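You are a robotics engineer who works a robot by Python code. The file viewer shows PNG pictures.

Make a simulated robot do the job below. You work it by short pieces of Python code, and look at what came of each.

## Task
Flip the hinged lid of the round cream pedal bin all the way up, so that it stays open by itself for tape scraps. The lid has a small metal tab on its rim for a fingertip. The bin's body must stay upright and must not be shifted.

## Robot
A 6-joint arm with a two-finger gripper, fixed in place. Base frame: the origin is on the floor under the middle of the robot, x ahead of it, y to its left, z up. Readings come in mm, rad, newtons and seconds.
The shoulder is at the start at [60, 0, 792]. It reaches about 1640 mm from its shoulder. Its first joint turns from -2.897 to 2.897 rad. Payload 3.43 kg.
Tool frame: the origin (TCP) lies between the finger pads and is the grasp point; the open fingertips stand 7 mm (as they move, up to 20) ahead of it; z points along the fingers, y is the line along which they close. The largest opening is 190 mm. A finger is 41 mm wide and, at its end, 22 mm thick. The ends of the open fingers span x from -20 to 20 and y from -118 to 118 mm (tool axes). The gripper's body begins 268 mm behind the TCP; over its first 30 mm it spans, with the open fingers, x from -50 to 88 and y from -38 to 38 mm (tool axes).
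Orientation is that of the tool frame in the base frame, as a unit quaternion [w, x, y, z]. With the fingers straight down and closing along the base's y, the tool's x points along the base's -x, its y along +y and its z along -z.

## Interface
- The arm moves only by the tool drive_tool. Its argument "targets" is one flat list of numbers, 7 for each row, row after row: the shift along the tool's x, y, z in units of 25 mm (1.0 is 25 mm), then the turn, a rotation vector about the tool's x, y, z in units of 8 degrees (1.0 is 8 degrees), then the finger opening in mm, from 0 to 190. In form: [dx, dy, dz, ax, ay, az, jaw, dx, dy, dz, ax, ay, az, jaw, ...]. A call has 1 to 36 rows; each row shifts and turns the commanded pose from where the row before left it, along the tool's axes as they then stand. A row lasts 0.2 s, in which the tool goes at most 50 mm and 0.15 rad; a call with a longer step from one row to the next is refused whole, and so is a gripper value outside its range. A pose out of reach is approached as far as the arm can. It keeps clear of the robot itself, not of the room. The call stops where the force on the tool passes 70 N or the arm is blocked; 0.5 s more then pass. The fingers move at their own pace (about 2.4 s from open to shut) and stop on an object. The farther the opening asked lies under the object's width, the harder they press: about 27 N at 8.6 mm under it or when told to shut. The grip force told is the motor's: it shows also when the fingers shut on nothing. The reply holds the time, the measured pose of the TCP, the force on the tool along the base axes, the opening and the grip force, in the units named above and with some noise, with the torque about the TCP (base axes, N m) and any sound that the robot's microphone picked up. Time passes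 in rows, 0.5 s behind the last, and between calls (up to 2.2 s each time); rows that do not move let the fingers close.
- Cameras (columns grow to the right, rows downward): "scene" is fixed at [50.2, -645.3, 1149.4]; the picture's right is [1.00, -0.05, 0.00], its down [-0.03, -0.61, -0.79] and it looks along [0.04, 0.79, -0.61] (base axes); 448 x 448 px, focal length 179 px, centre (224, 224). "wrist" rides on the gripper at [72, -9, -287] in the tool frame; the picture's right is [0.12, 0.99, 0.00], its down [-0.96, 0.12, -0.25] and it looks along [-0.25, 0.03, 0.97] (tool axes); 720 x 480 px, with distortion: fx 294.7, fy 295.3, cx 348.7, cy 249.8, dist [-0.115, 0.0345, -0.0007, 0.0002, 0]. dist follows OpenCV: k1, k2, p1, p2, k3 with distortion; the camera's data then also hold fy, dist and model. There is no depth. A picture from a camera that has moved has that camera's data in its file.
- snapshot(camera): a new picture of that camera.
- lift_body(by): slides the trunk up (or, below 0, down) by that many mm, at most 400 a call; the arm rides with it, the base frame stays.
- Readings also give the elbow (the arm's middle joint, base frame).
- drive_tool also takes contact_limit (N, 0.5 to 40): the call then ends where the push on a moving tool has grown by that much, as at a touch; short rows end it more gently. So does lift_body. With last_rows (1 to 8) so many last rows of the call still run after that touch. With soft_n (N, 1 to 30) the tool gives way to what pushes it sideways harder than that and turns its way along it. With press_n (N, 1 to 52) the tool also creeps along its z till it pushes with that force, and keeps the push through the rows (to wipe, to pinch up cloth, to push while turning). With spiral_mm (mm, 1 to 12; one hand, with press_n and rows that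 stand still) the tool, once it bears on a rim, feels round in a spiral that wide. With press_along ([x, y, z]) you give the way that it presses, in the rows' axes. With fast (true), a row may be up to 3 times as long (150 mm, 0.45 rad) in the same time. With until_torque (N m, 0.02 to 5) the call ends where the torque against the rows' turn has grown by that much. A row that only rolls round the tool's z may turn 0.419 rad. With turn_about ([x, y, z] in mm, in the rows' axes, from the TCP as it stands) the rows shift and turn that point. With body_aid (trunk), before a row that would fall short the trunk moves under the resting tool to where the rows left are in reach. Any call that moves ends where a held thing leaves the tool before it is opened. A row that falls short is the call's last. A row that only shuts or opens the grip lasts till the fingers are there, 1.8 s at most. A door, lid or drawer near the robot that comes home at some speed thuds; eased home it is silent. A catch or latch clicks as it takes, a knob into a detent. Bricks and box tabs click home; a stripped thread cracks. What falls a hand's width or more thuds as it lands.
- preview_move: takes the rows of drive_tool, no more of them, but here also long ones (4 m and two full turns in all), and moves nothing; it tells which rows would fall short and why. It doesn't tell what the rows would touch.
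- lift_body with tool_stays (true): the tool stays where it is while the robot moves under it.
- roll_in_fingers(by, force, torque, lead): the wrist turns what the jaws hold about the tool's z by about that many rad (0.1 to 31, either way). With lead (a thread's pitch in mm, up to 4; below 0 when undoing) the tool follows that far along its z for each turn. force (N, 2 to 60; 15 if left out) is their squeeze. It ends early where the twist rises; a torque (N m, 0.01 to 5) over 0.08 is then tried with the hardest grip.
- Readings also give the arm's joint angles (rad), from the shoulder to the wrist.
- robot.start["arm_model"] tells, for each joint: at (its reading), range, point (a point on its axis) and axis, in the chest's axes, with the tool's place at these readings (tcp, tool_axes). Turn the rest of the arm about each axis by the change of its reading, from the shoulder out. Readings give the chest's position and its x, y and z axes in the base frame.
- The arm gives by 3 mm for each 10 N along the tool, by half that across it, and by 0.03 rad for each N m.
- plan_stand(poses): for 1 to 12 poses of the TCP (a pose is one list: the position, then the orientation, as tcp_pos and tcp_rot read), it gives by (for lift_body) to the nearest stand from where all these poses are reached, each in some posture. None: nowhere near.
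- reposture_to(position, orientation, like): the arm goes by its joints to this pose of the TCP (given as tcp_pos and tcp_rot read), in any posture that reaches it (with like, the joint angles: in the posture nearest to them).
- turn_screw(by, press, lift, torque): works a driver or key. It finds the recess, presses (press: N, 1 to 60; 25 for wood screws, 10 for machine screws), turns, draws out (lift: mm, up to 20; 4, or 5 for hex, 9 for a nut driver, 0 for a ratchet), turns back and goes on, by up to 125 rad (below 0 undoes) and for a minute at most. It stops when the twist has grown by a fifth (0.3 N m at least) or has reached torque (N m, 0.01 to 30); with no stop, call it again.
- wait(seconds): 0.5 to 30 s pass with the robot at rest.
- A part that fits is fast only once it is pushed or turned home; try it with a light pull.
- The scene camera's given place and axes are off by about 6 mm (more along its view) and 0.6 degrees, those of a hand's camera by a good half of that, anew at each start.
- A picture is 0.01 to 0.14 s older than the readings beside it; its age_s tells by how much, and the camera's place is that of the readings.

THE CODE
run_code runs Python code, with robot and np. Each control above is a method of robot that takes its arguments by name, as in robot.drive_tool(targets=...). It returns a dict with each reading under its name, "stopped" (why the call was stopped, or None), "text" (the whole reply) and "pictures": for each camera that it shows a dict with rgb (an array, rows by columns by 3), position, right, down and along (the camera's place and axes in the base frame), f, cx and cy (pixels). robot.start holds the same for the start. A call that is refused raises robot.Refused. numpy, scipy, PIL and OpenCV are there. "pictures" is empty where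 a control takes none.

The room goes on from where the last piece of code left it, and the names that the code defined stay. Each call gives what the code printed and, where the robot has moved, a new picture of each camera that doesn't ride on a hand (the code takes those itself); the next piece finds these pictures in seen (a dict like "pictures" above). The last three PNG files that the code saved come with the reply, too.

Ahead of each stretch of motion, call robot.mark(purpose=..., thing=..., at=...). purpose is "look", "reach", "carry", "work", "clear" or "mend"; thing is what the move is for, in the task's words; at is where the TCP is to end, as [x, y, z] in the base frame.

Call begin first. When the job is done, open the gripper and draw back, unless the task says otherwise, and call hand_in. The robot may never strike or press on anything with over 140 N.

Request:
begin()

```text
The code runs in /workdir/runs/start0.
time: 0.0
tcp_pos: [636.1, 338.2, 791.7]
tcp_rot: [-0.001, -0.001, 1.0, 0.0]
wrist_force: [-0.2, 0.2, 0.5]
ft_torque: [0.01, 0.0, -0.01]
grip_width: 190.1
grip_force: 0.0
joint angles: [-0.531, 0.253, 0.0, 1.937, 0.0, 0.953, 0.531]
elbow: [255.3, 114.0, 1465.4]
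trunk travel left (down, up): [-167.0, 73.0]
chest position: [0.3, 0.4, 791.8]
chest axes: [[1.0, 0.0002, -0.0001], [-0.0002, 1.0, -0.0002], [0.0001, 0.0002, 1.0]]
at 0 s; pictures: scene
```

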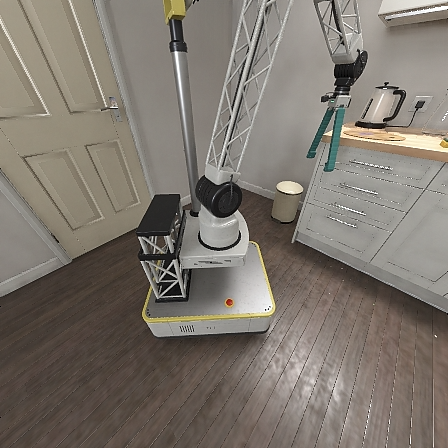

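```python
from PIL import Image
import cv2
print(robot.start.keys())
print(robot.start['arm_model'])
s=robot.snapshot(camera='scene'); w=robot.snapshot(camera='wrist')
print(w['text'])
sp=s['pictures']['scene']; wp=w['pictures']['wrist']
for p in (sp,wp): print({k:v for k,v in p.items() if k!='rgb'})
Image.fromarray(sp['rgb']).resize((1344,1344),Image.LANCZOS).save('scene.png')
Image.fromarray(sp['rgb'][165:235,255:325]).resize((980,980),Image.BICUBIC).save('scene_crop.png')
Image.fromarray(wp['rgb']).save('wrist.png')
```

```text
dict_keys(['stopped', 'text', 'time', 'tcp_pos', 'tcp_rot', 'wrist_force', 'ft_torque', 'grip_width', 'grip_force', 'joint angles', 'elbow', 'trunk travel left (down, up)', 'chest position', 'chest axes', 'pictures', 'arm_model'])
{'at': [-0.53006, 0.25237, 0.0, 1.93697, -0.00017, 0.95243, 0.52988], 'range': [[-2.86234, 2.86234], [-1.46608, 2.05949], [0.0, 0.0], [0.03491, 2.56563], [-2.86234, 2.86234], [-2.00713, 2.00713], [-3.00197, 3.00197]], 'point': [[60.0, -0.1, -214.3], [60.0, -0.1, 0.1], [105.7, 26.6, 205.7], [252.1, 112.4, 673.4], [391.2, 193.9, 617.1], [636.1, 337.4, 415.1], [636.1, 337.4, 345.1]], 'axis': [[0.0001, 0.0002, -1.0], [-0.5056, 0.8628, 0.0001], [0.0, 0.0, 0.0], [-0.5056, 0.8628, 0.0001], [0.703, 0.412, -0.5798], [-0.5056, 0.8628, 0.0001], [0.0, 0.0001, -1.0]], 'slides': [False, False, False, False, False, False, False], 'tcp': [636.1, 337.5, 0.1], 'tool_axes': [[-1.0, -0.0002, 0.0], [-0.0002, 1.0, 0.0001], [0.0, 0.0001, -1.0]]}
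taken
{'position': array([  50.2, -645.3, 1149.4]), 'right': array([ 0.9989, -0.0461,  0.    ]), 'down': array([-0.0281, -0.6084, -0.7931]), 'along': array([ 0.0366,  0.7923, -0.609 ]), 'f': 178.7, 'cx': 224.0, 'cy': 224.0, 'age_s': 0.096}
{'position': array([ 563.6,  328.6, 1077.8]), 'right': array([-1.201e-01,  9.927e-01, -4.000e-04]), 'down': array([0.9624, 0.1165, 0.2453]), 'along': array([ 0.2436,  0.0291, -0.9694]), 'f': 294.7, 'cx': 348.7, 'cy': 249.8, 'fy': 295.3, 'dist': array([-0.115 ,  0.0345, -0.0007,  0.0002,  0.    ]), 'model': 'radial', 'age_s': 0.037}
at 0 s; pictures: scene.png, scene_crop.png, wrist.png
```

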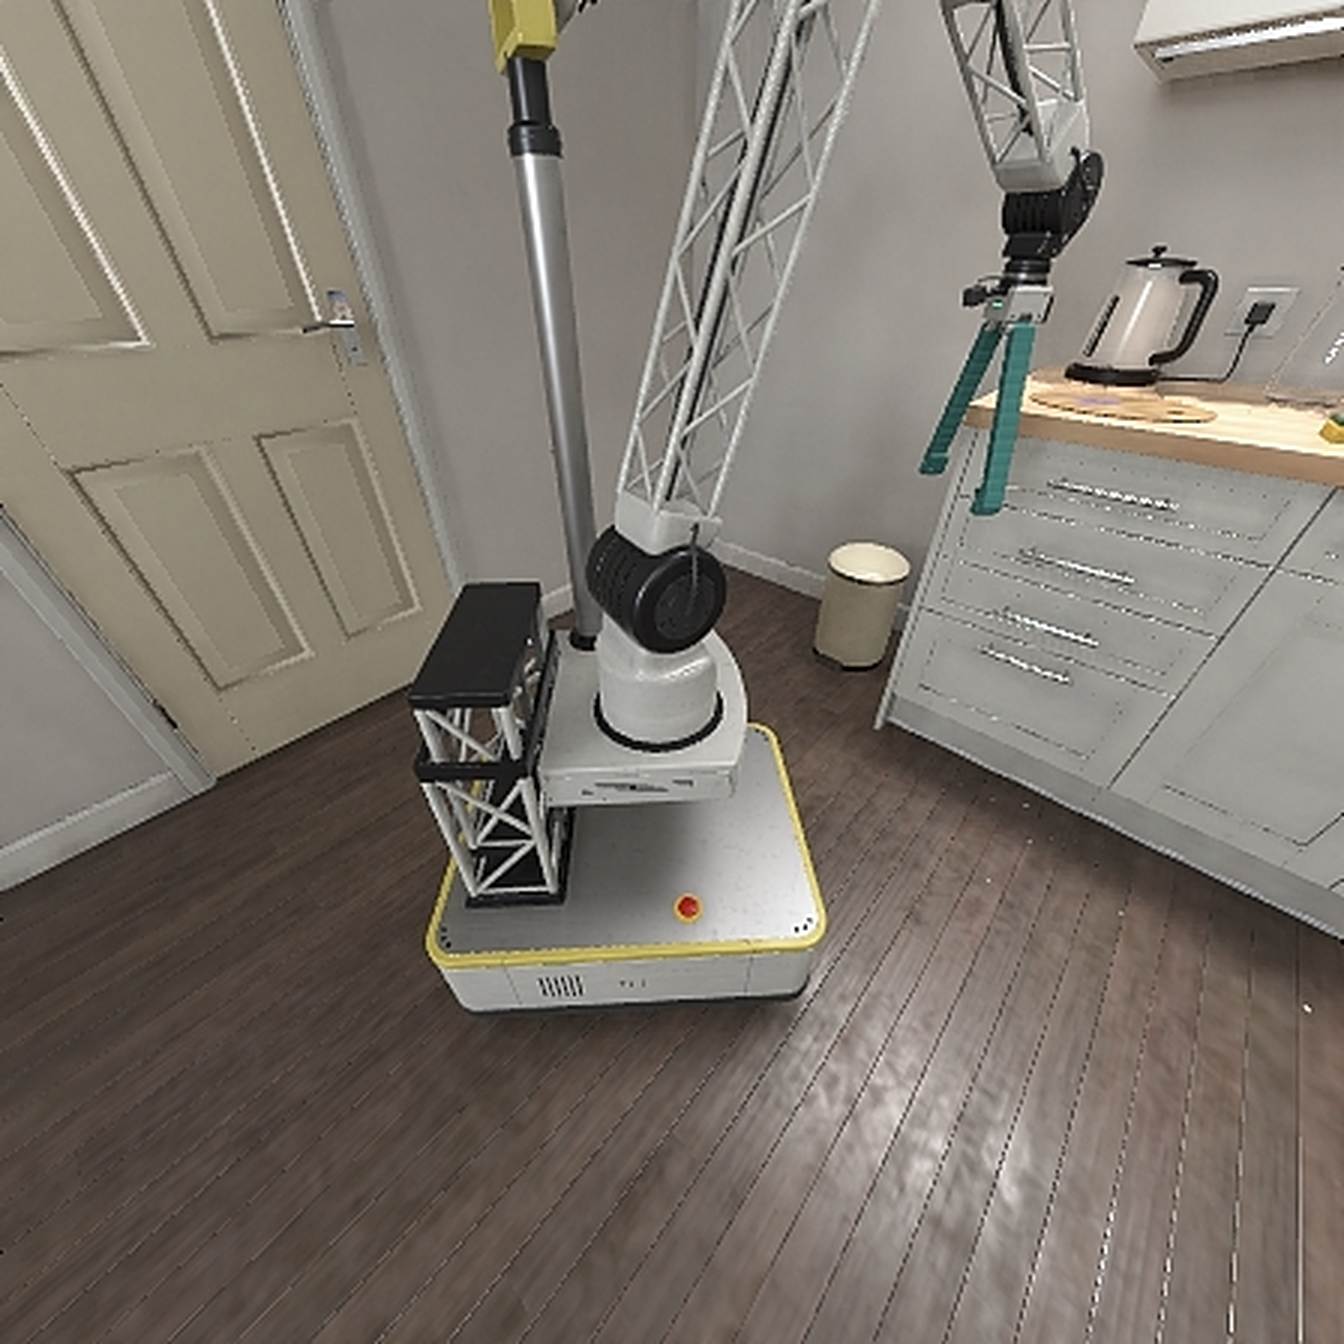

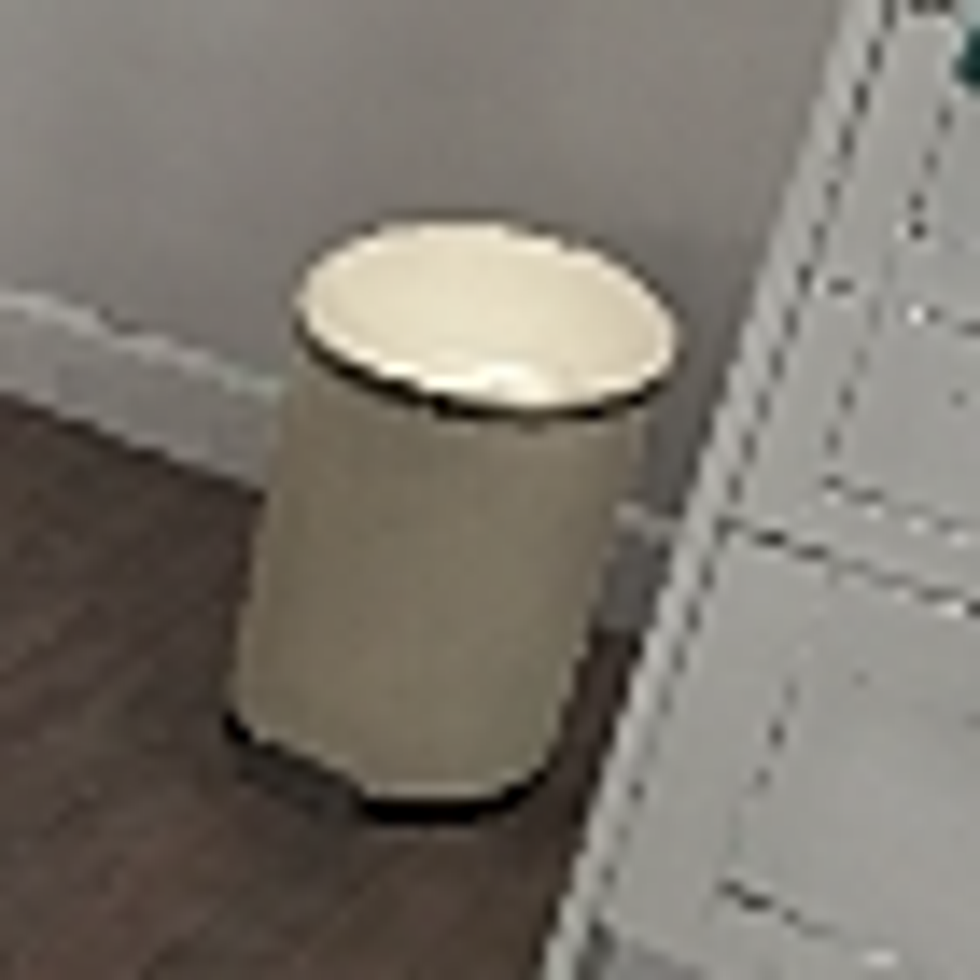

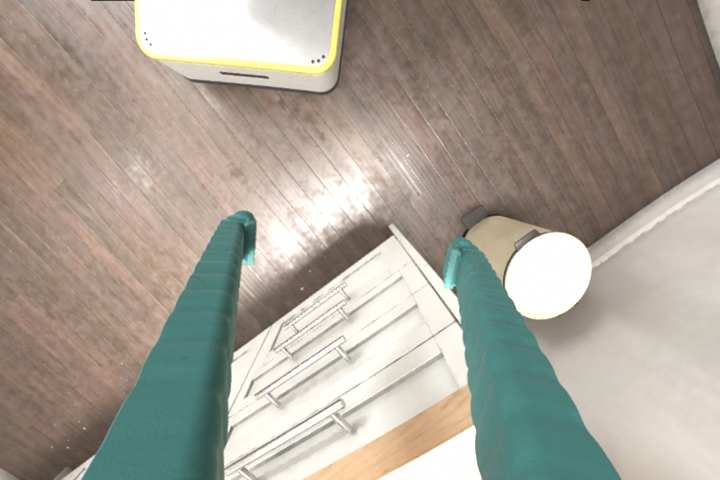

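```python
from scipy.spatial.transform import Rotation as Rot
def ray(p,u,v):
    if 'dist' in p:
        K=np.array([[p['f'],0,p['cx']],[0,p['fy'],p['cy']],[0,0,1]])
        x,y=cv2.undistortPointsIter(np.array([[[u,v]]],float),K,np.array(p['dist']),None,None,(3,100,1e-9))[0,0]
    else:
        x,y=(u-p['cx'])/p['f'],(v-p['cy'])/p['f']
    d=x*p['right']+y*p['down']+p['along']
    return np.array(p['position']),d/np.linalg.norm(d)
def onz(p,u,v,z):
    o,d=ray(p,u,v); return o+d*(z-o[2])/d[2]
def proj(p,P):
    P=np.atleast_2d(P)-p['position']
    c=np.stack([P@p['right'],P@p['down'],P@p['along']],1)
    K=np.array([[p['f'],0,p['cx']],[0,p.get('fy',p['f']),p['cy']],[0,0,1]])
    return cv2.projectPoints(c,np.zeros(3),np.zeros(3),K,np.array(p.get('dist',np.zeros(5)),float))[0][:,0]
def tri(*rs):
    A=np.zeros((3,3));b=np.zeros(3)
    for o,d in rs:
        M=np.eye(3)-np.outer(d,d);A+=M;b+=M@o
    P=np.linalg.solve(A,b)
    return P,[np.linalg.norm(np.cross(P-o,d)) for o,d in rs]
def crop(p,x0,y0,x1,y1,k,name):
    Image.fromarray(p['rgb'][y0:y1,x0:x1]).resize(((x1-x0)*k,(y1-y0)*k),Image.BICUBIC).save(name)
crop(wp,440,190,610,330,7,'wc.png')
np.set_printoptions(precision=1,suppress=True)
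print(tri(ray(sp,255+455/14-.5,165+405/14-.5),ray(wp,526,239)))
print(tri(ray(sp,255+487/14-.5,165+315/14-.5),ray(wp,548,275)))
print(tri(ray(sp,255+295/14-.5,165+785/14-.5),ray(wp,475,217)))
print('cab corner',onz(wp,391,226,0),onz(sp,292,242.5,0))
print('wall',onz(wp,590,248,0),onz(wp,719,159,0),onz(sp,255,193.5,0),onz(sp,298,210,0))
```

```text
(array([667.6, 770.3, 395.1]), [np.float64(14.63184490591568), np.float64(14.631844905915578)])
(array([734.4, 860.3, 405.2]), [np.float64(3.5887031883657934), np.float64(3.588703188365899)])
(array([642.7, 784.3,  73.9]), [np.float64(3.836819062481318), np.float64(3.83681906248112)])
cab corner [725.4 505.7   0. ] [738.4 538.5   0. ]
wall [ 710.5 1327.6    0. ] [ 311.5 1722.2    0. ] [ 571.2 1510.     0. ] [1001.2 1080.     0. ]
at 0 s; pictures: wc.png
```

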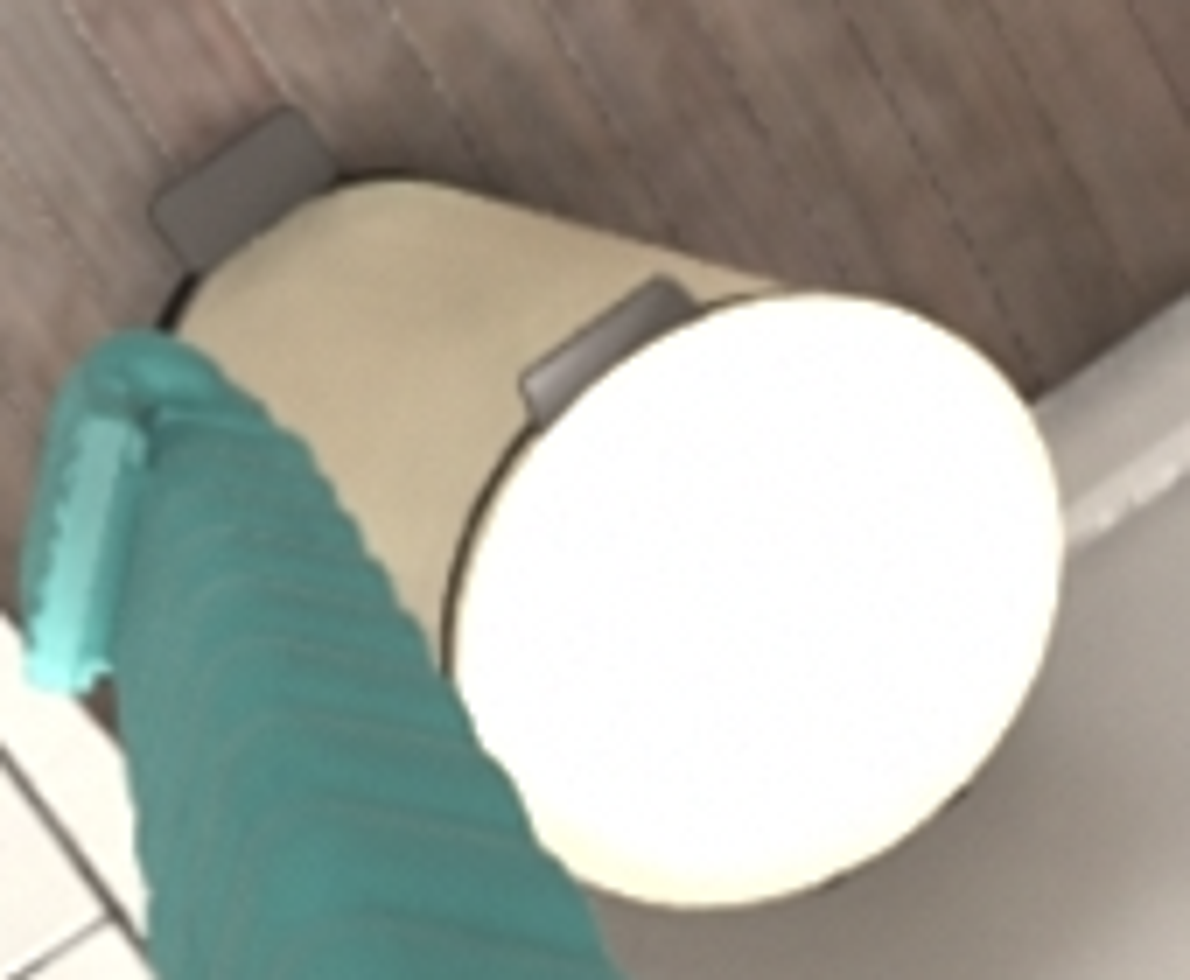

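```python
from scipy.optimize import least_squares
W=lambda x,y:(440+x/7-.5,190+y/7-.5)
S=lambda x,y:(255+x/14-.5,165+y/14-.5)
wl=[W(*q) for q in [(455,650),(470,560),(520,460),(600,378),(700,318),(810,294),(920,318),(1010,390),(1062,520),(1040,660),(960,790),(830,878),(700,908),(590,885)]]
sl=[S(*q) for q in [(298,305),(340,255),(450,222),(560,238),(650,285),(679,335),(640,385),(530,408),(420,385),(340,350)]]
wb=[W(*q) for q in [(162,322),(180,285),(345,176),(385,168),(420,172)]]
sb=[S(*q) for q in [(222,720),(365,820),(430,825),(500,812),(545,775)]]
def res(x):
    cx,cy,z,r=x[:4]
    o=[]
    for p,l,wt in ((wp,wl,1),(sp,sl,.3)):
        for u,v in l:
            P=onz(p,u,v,z);o.append(wt*(np.hypot(P[0]-cx,P[1]-cy)-r))
    return o
f=least_squares(res,[734,860,400,120]);print(f.x,np.array(f.fun))
for z in (360,380,400,420):
    P=np.array([onz(wp,u,v,z) for u,v in wl])
    g=least_squares(lambda x:np.hypot(P[:,0]-x[0],P[:,1]-x[1])-x[2],[734,860,120])
    B=np.array([onz(wp,u,v,5) for u,v in wb]);B2=np.array([onz(sp,u,v,0) for u,v in sb])
    print(z,g.x,np.abs(g.fun).max(),np.hypot(*(B[:,:2]-g.x[:2]).T),np.hypot(*(B2[:,:2]-g.x[:2]).T))
    print('  tab',[onz(wp,*W(*q),z) for q in [(517,378),(665,271),(700,310),(535,425)]])
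print('pedal',[onz(wp,*W(*q),25) for q in [(148,205),(290,103)]])
print('counter', onz(sp,966/3,405/3,900),onz(sp,1040/3,368/3,900),onz(sp,1340/3,455/3,900), onz(wp,472,427,900),onz(wp,380,478,900))
```

```text
[741.9 859.2 408.4 117.9] [-0.   0.5  0.2 -1.4 -1.2 -0.9 -1.9 -2.1 -0.6 -0.7  0.3 -1.3 -0.8 -0.7
  5.4  2.5  8.4  6.6  0.4 -2.5 -0.3  5.4  4.6  5.1]
360 [755.3 897.1 125.7] 1.2092412001289858 [119.8 121.4 123.7 127.  127.3] [134.2  67.9  68.3  89.2 122.9]
  tab [array([676.3, 771. , 360. ]), array([629.8, 818.5, 360. ]), array([642.3, 836.4, 360. ]), array([692.9, 782.8, 360. ])]
380 [750.  881.3 122.2] 1.1755482077244608 [103.1 104.7 115.2 121.3 124.2] [139.9  51.7  54.4  85.5 128.2]
  tab [array([673.2, 758.7, 380. ]), array([628. , 804.8, 380. ]), array([640.1, 822.2, 380. ]), array([689.3, 770.1, 380. ])]
400 [744.7 865.4 118.7] 1.1418552160240552 [ 86.5  88.2 108.7 117.7 123.3] [147.3  35.9  42.5  84.9 135.4]
  tab [array([670. , 746.3, 400. ]), array([626.1, 791.2, 400. ]), array([637.9, 808.1, 400. ]), array([685.7, 757.4, 400. ])]
420 [739.3 849.6 115.1] 1.1081622300141163 [ 69.9  71.6 104.4 116.4 124.6] [156.2  21.5  34.9  87.7 144.2]
  tab [array([666.9, 734. , 420. ]), array([624.3, 777.5, 420. ]), array([635.7, 794. , 420. ]), array([682.1, 744.8, 420. ])]
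pedal [array([663.4, 751.9,  25. ]), array([601.3, 816.6,  25. ])]
counter [747.6 601.7 900. ] [1206.2 1086.1  900. ] [1169.7  204.4  900. ] [739.3 447.5 900. ] [801.4 383.8 900. ]
at 0 s; pictures: none, as the robot has not moved
```

```python
am=robot.start['arm_model']
def fk(q,chest=np.array([0,0,791.8])):
    R=np.eye(3);t=np.zeros(3);pts=[]
    for i in range(7):
        p=np.array(am['point'][i]);a=np.array(am['axis'][i])
        pts.append(R@p+t+chest)
        if np.linalg.norm(a)<.5: continue
        Ri=Rot.from_rotvec(a/np.linalg.norm(a)*(q[i]-am['at'][i])).as_matrix()
        t=t+R@(p-Ri@p);R=R@Ri
    return R@np.array(am['tcp'])+t+chest, R@np.array(am['tool_axes']).T, np.array(pts)
def ik(P,Rm,q0):
    idx=[0,1,3,4,5,6]
    def r(x):
        q=np.zeros(7);q[idx]=x;p,R,_=fk(q)
        return np.r_[p-P,300*Rot.from_matrix(R@Rm.T).as_rotvec()]
    f=least_squares(r,np.array(q0)[idx]);q=np.zeros(7);q[idx]=f.x;return q,np.abs(f.fun).max()
U=np.array([1,1,0])/2**.5;V=np.array([-1,1,0])/2**.5;Z=np.array([0,0,1.])
def toolR(el,U=U):
    a=np.radians(el);z=U*np.cos(a)-Z*np.sin(a);y=np.cross(Z,U);return np.stack([np.cross(y,z),y,z],1)
def quat(R): x,y,z,w=Rot.from_matrix(R).as_quat();return [w,x,y,z]
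def q2R(q): return Rot.from_quat([q[1],q[2],q[3],q[0]]).as_matrix()
uvz=lambda P:np.array([P@U,P@V,P[2]])
q0=np.array(robot.start['joint angles'])
P1=880*U+97*V+390*Z;R1=toolR(20)
q1,e=ik(P1,R1,[-1,1.2,0,2,0,-1.3,0]);print(np.round(q1,3).tolist(),e)
for t in np.linspace(0,1,11):
    p,R,pts=fk(q0+(q1-q0)*t)
    print(round(t,1),uvz(p),uvz(p-118*R[:,1]),uvz(pts[5]),uvz(pts[3]))
q=q1
for u,z,el in [(1015,340,15),(1050,480,15),(1150,580,18),(1290,610,20)]:
    q,e=ik(u*U+97*V+z*Z,toolR(el),q);print(np.round(q,2).tolist(),round(e,2),uvz(fk(q)[2][3]))
print(robot.plan_stand(poses=[list(P1)+quat(R1),list(1015*U+97*V+340*Z)+quat(toolR(15)),list(1290*U+97*V+610*Z)+quat(toolR(20))])['text'])
```

```text
[-1.087, 1.202, 0.0, 2.449, 0.286, -1.71, 0.147] 3.410605131648481e-13
0.0 [ 688.4 -210.4  791.5] [ 604.9 -293.8  791.5] [ 688.8 -210.7 1206.5] [ 258.2  -98.7 1465.1]
0.1 [ 767.1 -180.7  708.3] [ 690.4 -270.1  699.5] [ 717.1 -178.5 1120.3] [ 322.6  -99.  1440.9]
0.2 [ 831.8 -146.4  632.1] [ 762.6 -240.7  616.1] [ 732.8 -142.1 1035.1] [ 384.9  -91.9 1410.9]
0.3 [ 882.1 -110.6  564. ] [ 820.7 -209.2  542.7] [ 736.  -103.4  952.3] [ 444.   -77.8 1375.3]
0.4 [918.  -75.7 505. ] [ 864.7 -178.1  480.6] [727.1 -64.3 873.3] [ 498.8  -57.1 1334.4]
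0.5 [940.3 -43.  456.4] [ 895.2 -149.   430.8] [707.  -26.7 799.3] [ 548.2  -30.5 1288.7]
0.6 [949.6 -13.  418.9] [ 913.1 -122.5  394.4] [677.1   8.  731.1] [ 591.5    1.2 1238.5]
0.7 [947.3  14.7 393.3] [919.6 -98.1 372.1] [638.7  38.5 669.8] [ 627.7   37.1 1184.3]
0.8 [934.3  41.2 380.2] [915.6 -74.3 364.3] [593.5  63.9 615.9] [ 656.2   76.  1126.5]
0.9 [911.7  68.  379.3] [902.3 -49.3 370.6] [543.4  83.5 569.9] [ 676.7  117.  1065.7]
1.0 [880.  97. 390.] [880. -21. 390.] [490.   96.9 531.9] [ 688.9  158.9 1002.5]
[-1.02, 1.28, 0.0, 2.16, 0.23, -1.59, 0.07] 0.0 [713.6 121.2 951.7]
[-1.01, 1.05, 0.0, 2.21, 0.22, -1.43, 0.03] 0.0 [ 664.   100.4 1101.8]
[-0.98, 0.89, 0.0, 2.06, 0.21, -1.06, -0.04] 0.0 [ 610.6   68.7 1201.3]
[-0.95, 0.92, 0.0, 1.75, 0.22, -0.75, -0.11] 0.0 [ 625.1   52.3 1184.7]
by: 0.0
at 0 s; pictures: scene
```

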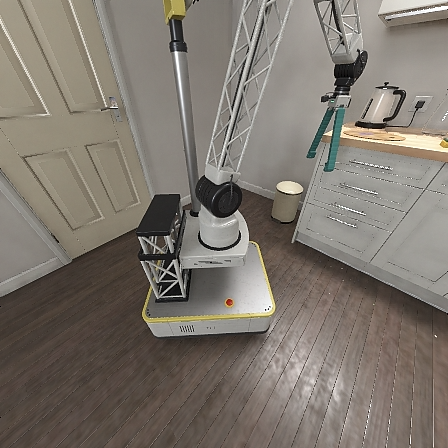

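```python
from scipy.interpolate import PchipInterpolator
def inplane(u,v,z,el,qg):
    P=u*U+v*V+z*Z;d=P-np.array([60,0,0]);d[2]=0;d/=np.linalg.norm(d)
    q,e=ik(P,toolR(el,d),qg);q[4]=0;return q
qa=inplane(720,-20,680,75,[-.8,.4,0,2,0,.4,0]);qa[6]=.25
qb=inplane(810,90,520,48,[-.95,.7,0,2.3,0,-.6,0]);qb[6]=.12
P1=920*U+97*V+375*Z;R1=toolR(20)
q1,e=ik(P1,R1,q1)
print(np.round([q0,qa,qb,q1],3).tolist())
path=PchipInterpolator([0,1,2,3],[q0,qa,qb,q1])
def rows_from(P,R,poses,jaws):
    out=[]
    for (p,r),j in zip(poses,jaws):
        d=R.T@(p-P);a=Rot.from_matrix(R.T@r).as_rotvec()
        out+= [*(d/25),*(np.degrees(a)/8),float(j)];P,R=p,r
    return [float(x) for x in out]
for t in np.linspace(0,3,16):
    p,R,pts=fk(path(t));print(round(t,1),uvz(p),uvz(p-118*R[:,1]),uvz(pts[5]),np.round(path(t),2).tolist())
posesA=[fk(path(t))[:2] for t in np.linspace(0,2,19)[1:]]
Pc,Rc,_=fk(q0)
rowsA=rows_from(Pc,Rc,posesA,np.linspace(190,130,19)[1:])
a=np.array(rowsA).reshape(-1,7);print(np.linalg.norm(a[:,:3],axis=1)*25,np.linalg.norm(a[:,3:6],axis=1)*8)
print(robot.preview_move(targets=rowsA)['text'])
```

```text
[[-0.531, 0.253, 0.0, 1.937, 0.0, 0.953, 0.531], [-0.819, 0.259, 0.0, 2.244, 0.0, 0.377, 0.25], [-0.956, 0.62, 0.0, 2.514, 0.0, -0.725, 0.12], [-1.064, 1.202, 0.0, 2.369, 0.262, -1.635, 0.115]]
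0.0 [ 688.4 -210.4  791.5] [ 604.9 -293.8  791.5] [ 688.8 -210.7 1206.5] [-0.53, 0.25, 0.0, 1.94, 0.0, 0.95, 0.53]
0.2 [ 685.9 -162.2  763.2] [ 614.8 -256.4  762.7] [ 681.8 -161.6 1178.2] [-0.6, 0.25, 0.0, 2.0, 0.0, 0.88, 0.46]
0.4 [ 688.5 -119.6  736.9] [ 630.2 -222.2  734.8] [ 669.7 -117.5 1151.5] [-0.67, 0.25, 0.0, 2.06, 0.0, 0.78, 0.4]
0.6 [695.6 -81.7 713.4] [ 649.8 -190.4  709.4] [ 653.4  -79.3 1126.3] [-0.73, 0.26, 0.0, 2.13, 0.0, 0.66, 0.34]
0.8 [706.5 -48.4 694.1] [ 672.2 -161.1  688.2] [ 634.   -47.9 1102.7] [-0.78, 0.26, 0.0, 2.19, 0.0, 0.52, 0.29]
1.0 [720. -20. 680.] [ 695.6 -135.2  672.4] [ 612.7  -23.6 1080.9] [-0.82, 0.26, 0.0, 2.24, 0.0, 0.38, 0.25]
1.2 [735.3   4.4 656.3] [ 719.6 -112.3  647.6] [ 592.6   -5.4 1045.8] [-0.85, 0.28, 0.0, 2.31, 0.0, 0.2, 0.21]
1.4 [750.6  26.4 617.2] [742.8 -91.  608.2] [574.4   9.2 992.6] [-0.88, 0.34, 0.0, 2.38, 0.0, -0.02, 0.18]
1.6 [765.5  46.8 575.9] [764.7 -70.8 566.9] [556.7  21.  933.6] [-0.91, 0.43, 0.0, 2.45, 0.0, -0.27, 0.15]
1.8 [783.3  67.3 541.6] [788.2 -50.3 532.7] [542.1  31.5 877.4] [-0.93, 0.53, 0.0, 2.49, 0.0, -0.51, 0.13]
2.0 [810.  90. 520.] [819.6 -27.3 510.6] [536.4  42.7 828.4] [-0.96, 0.62, 0.0, 2.51, 0.0, -0.72, 0.12]
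2.2 [840.8 109.9 502.8] [852.6  -7.1 492.6] [537.3  55.  780.5] [-0.98, 0.72, 0.0, 2.51, 0.01, -0.92, 0.12]
2.4 [867.2 118.9 479.1] [878.3   1.8 469.2] [537.7  66.8 725.9] [-1.0, 0.82, 0.0, 2.5, 0.05, -1.11, 0.12]
2.6 [889.8 117.5 449.4] [898.    0.1 441.2] [537.   78.  664.3] [-1.02, 0.94, 0.0, 2.47, 0.11, -1.29, 0.12]
2.8 [907.9 108.9 414.3] [912.1  -9.  409.6] [534.8  88.1 594.8] [-1.04, 1.07, 0.0, 2.43, 0.18, -1.47, 0.12]
3.0 [920.  97. 375.] [920. -21. 375.] [530.   96.9 516.9] [-1.06, 1.2, 0.0, 2.37, 0.26, -1.64, 0.11]
[31.8 29.9 28.2 26.6 25.1 23.5 21.9 20.3 18.5 19.2 23.2 26.1 27.3 27.1
 25.7 23.9 22.7 23.3] [4.5 4.4 4.3 4.2 4.1 4.  3.9 3.9 3.8 3.7 3.6 3.5 3.4 3.4 3.3 3.4 3.4 3.5]
every row is in reach
at 0 s; pictures: scene
```

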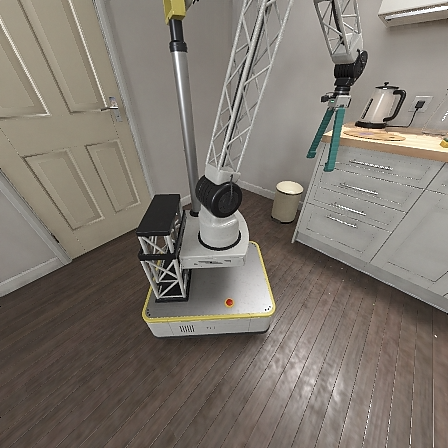

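```python
robot.mark(purpose='reach',thing="metal tab on the pedal bin's lid",at=[float(x) for x in posesA[-1][0]])
r=robot.drive_tool(targets=rowsA);print(r['text'])
Pc,Rc=posesA[-1]
w2=robot.snapshot(camera='wrist')['pictures']['wrist']
Image.fromarray(w2['rgb']).resize((1440,960),Image.BICUBIC).save('w2.png')
print(Pc,np.round(quat(Rc),4).tolist())
```

```text
time: 4.2
tcp_pos: [508.7, 635.6, 521.5]
tcp_rot: [0.31, -0.379, 0.853, 0.182]
wrist_force: [0.0, -0.1, 0.0]
ft_torque: [-0.02, 0.0, -0.02]
grip_width: 130.4
grip_force: 0.1
joint angles: [-0.956, 0.618, 0.0, 2.517, 0.003, -0.728, 0.115]
elbow: [315.0, 366.6, 1343.2]
joints allow a turn about the tool's z of: [2.793, -3.142]
trunk travel left (down, up): [-167.0, 73.0]
chest position: [0.3, 0.5, 791.8]
chest axes: [[1.0, 0.0, -0.0001], [0.0, 1.0, -0.0003], [0.0001, 0.0003, 1.0]]
[509.2 636.4 520. ] [0.3077, -0.379, 0.8532, 0.1836]
at 4 s; pictures: scene, w2.png
```

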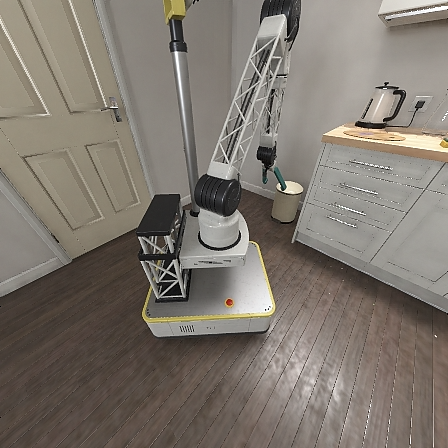

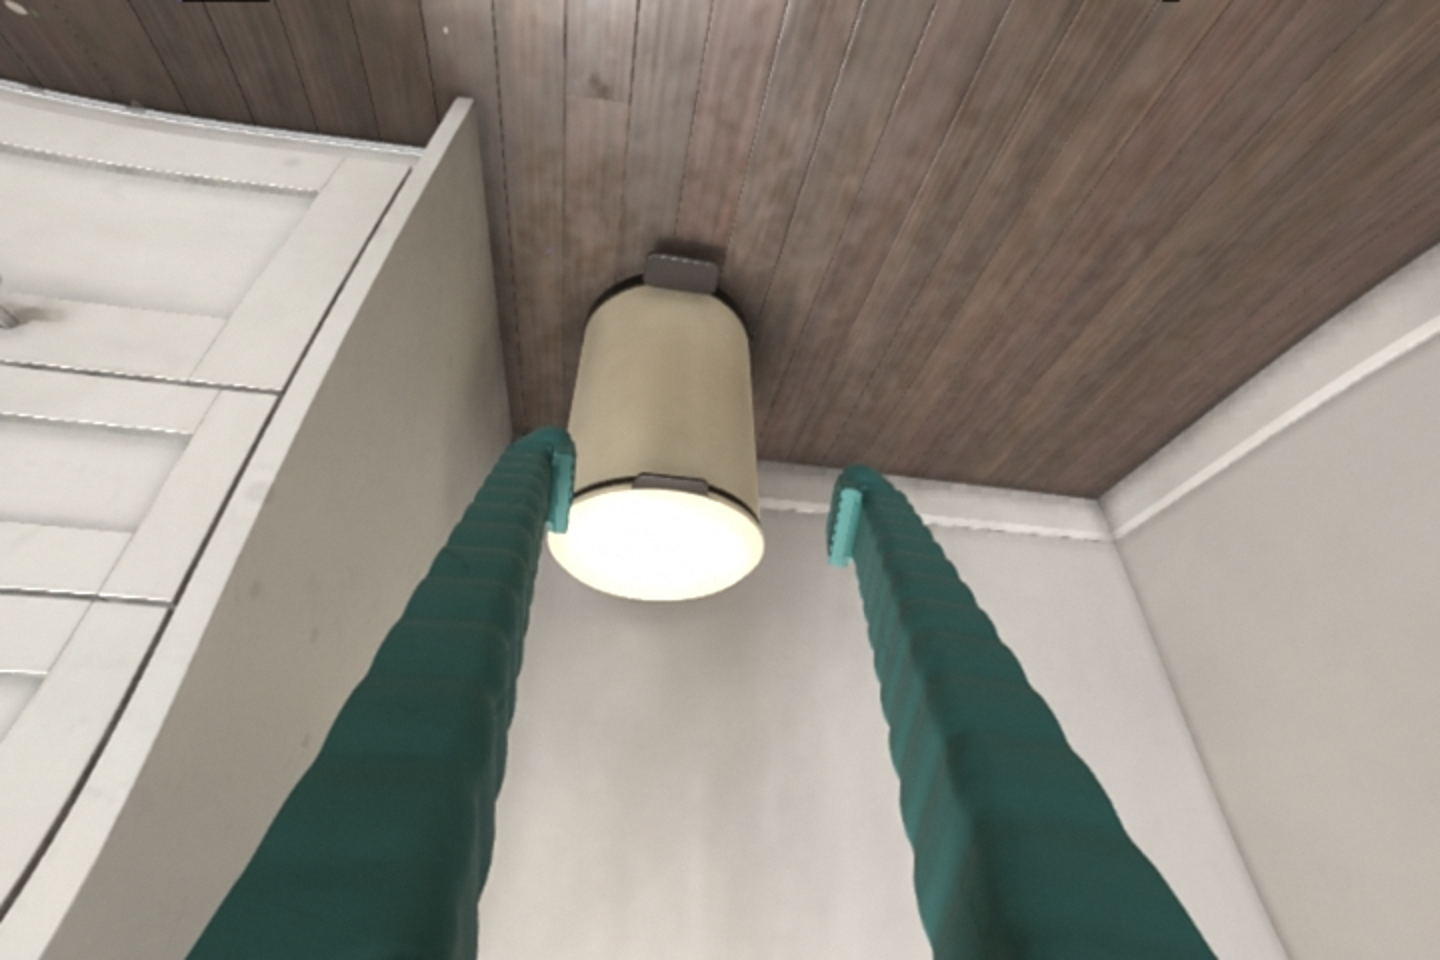

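```python
def avgshot(cam,n=4):
    ps=[robot.snapshot(camera=cam)['pictures'][cam] for _ in range(n)]
    p=dict(ps[-1]);p['rgb']=np.mean([q['rgb'] for q in ps],0).round().astype(np.uint8)
    for k in ('position','right','down','along'): p[k]=np.mean([q[k] for q in ps],0)
    return p
crop(w2,265,215,395,310,10,'w2a.png');crop(w2,280,115,390,185,10,'w2b.png')
```

```text
at 4 s; pictures: w2a.png, w2b.png
```

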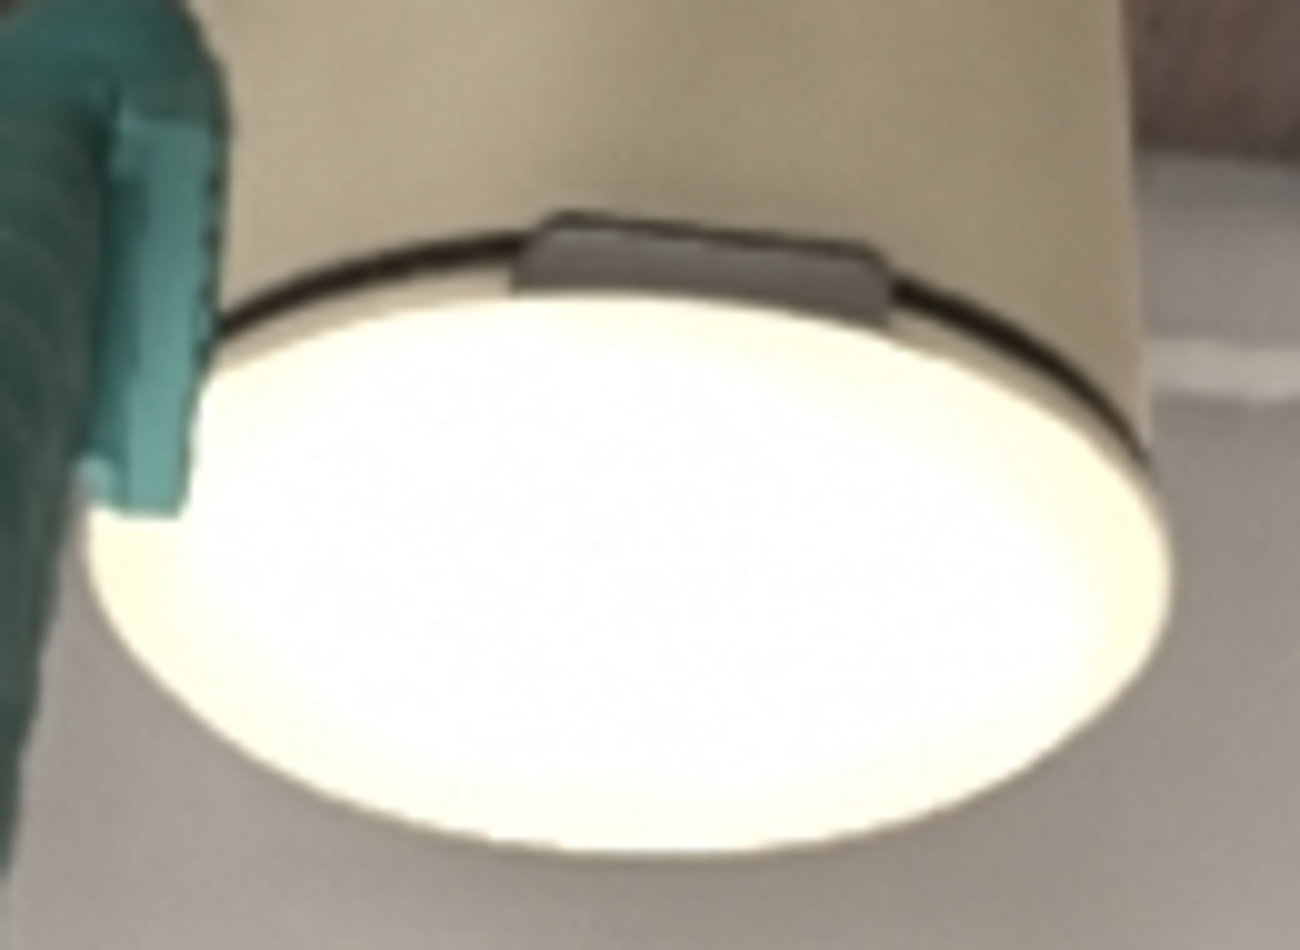

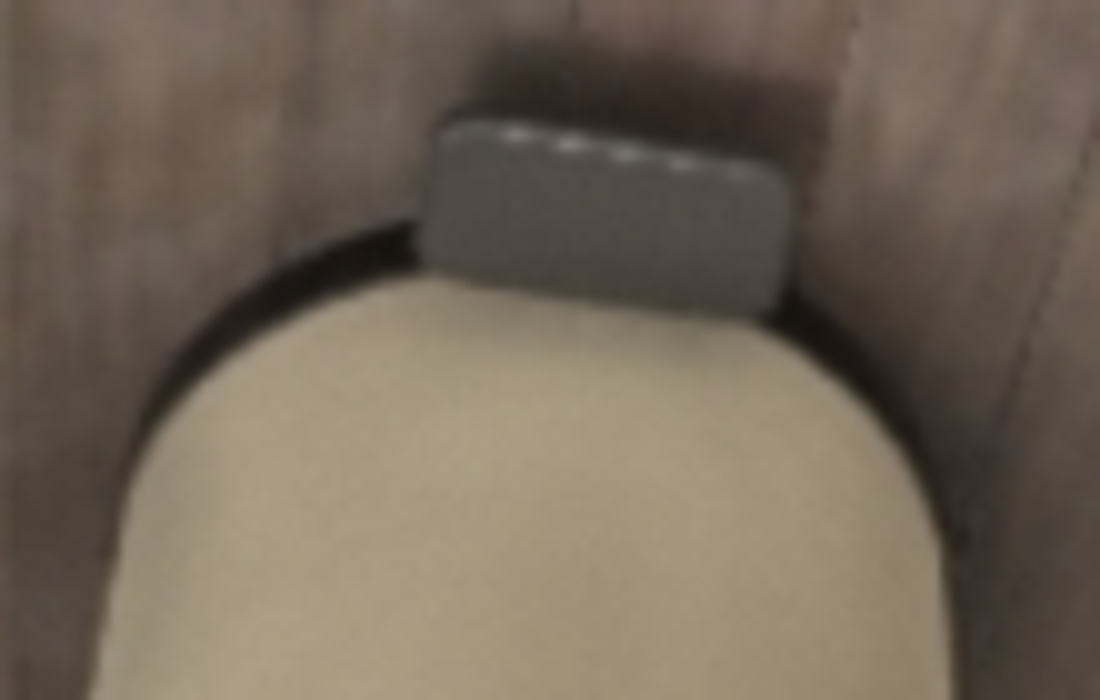

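```python
A=lambda x,y:(265+x/10-.5,215+y/10-.5)
B=lambda x,y:(280+x/10-.5,115+y/10-.5)
for n,a,b in [('tabR',W(520,380),A(543,226)),('tabL',W(666,274),A(880,262)),('rootR',W(537,427),A(510,293)),('rootL',W(702,314),A(890,325)),('pedR',W(148,205),B(443,117)),('pedL',W(290,103),B(795,168)),('cab',(391,224.5),(236.5,49))]:
    P,e=tri(ray(wp,*a),ray(w2,*b));print(n,uvz(P),np.round(e,1))
wl2=[A(*q) for q in [(215,380),(350,318),(510,295),(700,295),(890,328),(1020,385),(1120,470),(1170,580),(88,530)]]
wl2back=[A(*q) for q in [(1090,720),(900,822),(660,853),(400,815),(200,705)]]
def res(x):
    return [np.hypot(*(onz(p,u,v,x[2])[:2]-x[:2]))-x[3] for p,l in ((wp,wl),(w2,wl2)) for u,v in l]
f=least_squares(res,[734,860,400,120]);print(f.x,uvz(f.x[:3]),np.array(f.fun))
print([round(np.hypot(*(onz(w2,u,v,f.x[2])[:2]-f.x[:2])),1) for u,v in wl2back])
wb2=np.array([onz(w2,*B(*q),0) for q in [(128,465),(170,360),(260,275),(400,220),(800,290),(880,385),(935,510)]])
g=least_squares(lambda x:np.hypot(wb2[:,0]-x[0],wb2[:,1]-x[1])-x[2],[734,860,120]);print(g.x,uvz(np.r_[g.x[:2],0]),g.fun)
print('wall',uvz(onz(w2,390,231,0)),uvz(onz(w2,548,249,0)))
```

```text
tabR [1028.4   69.   352.5] [1. 1.]
tabL [1028.9  135.1  352.6] [1.1 1.1]
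rootR [1046.2   64.1  356.5] [0.8 0.8]
rootL [1052.8  140.9  350.4] [0.3 0.3]
pedR [994.4  58.4  42.5] [0.4 0.4]
pedL [997.6 147.4  37.9] [0.9 0.9]
cab [ 869.7 -152.2  -19.2] [0.7 0.7]
[758.  903.1 351.7 127. ] [1174.6  102.6  351.7] [-0.4  0.4  0.5 -0.7 -0.1  0.7 -0.  -0.   1.6  1.1  1.6 -0.8 -0.8 -1.2
 -1.1  1.6  0.5  0.9  1.5 -0.4 -3.  -2.2  0.4]
[np.float64(127.3), np.float64(139.7), np.float64(145.2), np.float64(140.5), np.float64(126.7)]
[754.1 895.  121.3] [1166.1   99.7    0. ] [-0.3  0.4  0.3 -0.6  1.3 -1.7  0.7]
wall [1430.6  355.7    0. ] [1431.  1084.1    0. ]
at 4 s; pictures: none, as the robot has not moved
```

```python
P1=955*U+101*V+330*Z;R1=toolR(13)
q1,e=ik(P1,R1,q1)
from scipy.spatial.transform import Slerp
sl_=Slerp([0,1],Rot.from_matrix([Rc,R1]))
Pm=870*U+101*V+360*Z
ts=np.linspace(0,1,13)[1:]
posesB=[((1-t)**2*Pc+2*t*(1-t)*Pm+t*t*P1,sl_(t).as_matrix()) for t in ts]
q=qb
for p,R in posesB:
    q,e=ik(p,R,q);print(uvz(p),np.round(q,2).tolist())
rowsB=rows_from(Pc,Rc,posesB,np.linspace(130,76,13)[1:])
pv=robot.preview_move(targets=rowsB)['text'];print(pv)
if pv.startswith('every row'):
    robot.mark(purpose='reach',thing="metal tab on the pedal bin's lid",at=[float(x) for x in P1])
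    r=robot.drive_tool(targets=rowsB);print(r['text'])
    Pc,Rc=posesB[-1]
    w3=avgshot('wrist')
    Image.fromarray(w3['rgb']).resize((1440,960),Image.BICUBIC).save('w3.png')
    crop(w3,270,200,430,330,8,'w3a.png')
```

```text
[820.2  91.7 494.2] [-0.97, 0.7, 0.0, 2.53, 0.03, -0.87, 0.11]
[830.7  93.3 470.3] [-0.98, 0.78, 0.0, 2.53, 0.06, -1.0, 0.1]
[841.6  94.8 448.1] [-0.99, 0.85, 0.0, 2.52, 0.08, -1.12, 0.1]
[852.8  96.1 427.8] [-1.01, 0.93, 0.0, 2.51, 0.11, -1.23, 0.1]
[864.3  97.2 409.2] [-1.02, 1.0, 0.0, 2.49, 0.13, -1.33, 0.1]
[876.3  98.2 392.5] [-1.03, 1.06, 0.0, 2.47, 0.15, -1.42, 0.1]
[888.5  99.1 377.6] [-1.03, 1.12, 0.0, 2.44, 0.17, -1.49, 0.11]
[901.1  99.8 364.4] [-1.04, 1.17, 0.0, 2.4, 0.19, -1.56, 0.11]
[914.1 100.3 353.1] [-1.05, 1.22, 0.0, 2.37, 0.22, -1.62, 0.12]
[927.4 100.7 343.6] [-1.05, 1.26, 0.0, 2.32, 0.24, -1.67, 0.12]
[941.  100.9 335.9] [-1.06, 1.3, 0.0, 2.28, 0.25, -1.72, 0.12]
[955. 101. 330.] [-1.06, 1.34, 0.0, 2.24, 0.27, -1.76, 0.12]
every row is in reach
time: 7.2
tcp_pos: [604.7, 746.2, 330.5]
tcp_rot: [0.575, -0.297, 0.724, 0.237]
wrist_force: [0.1, -0.2, -0.3]
ft_torque: [0.04, -0.02, 0.0]
grip_width: 76.1
grip_force: 0.0
joint angles: [-1.059, 1.337, 0.0, 2.236, 0.276, -1.761, 0.119]
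elbow: [401.6, 610.9, 909.7]
joints allow a turn about the tool's z of: [2.793, -2.967]
trunk travel left (down, up): [-167.0, 73.0]
chest position: [0.4, 0.6, 791.8]
chest axes: [[1.0, 0.0, -0.0001], [0.0, 1.0, -0.0004], [0.0001, 0.0004, 1.0]]
at 7 s; pictures: scene, w3.png, w3a.png
```

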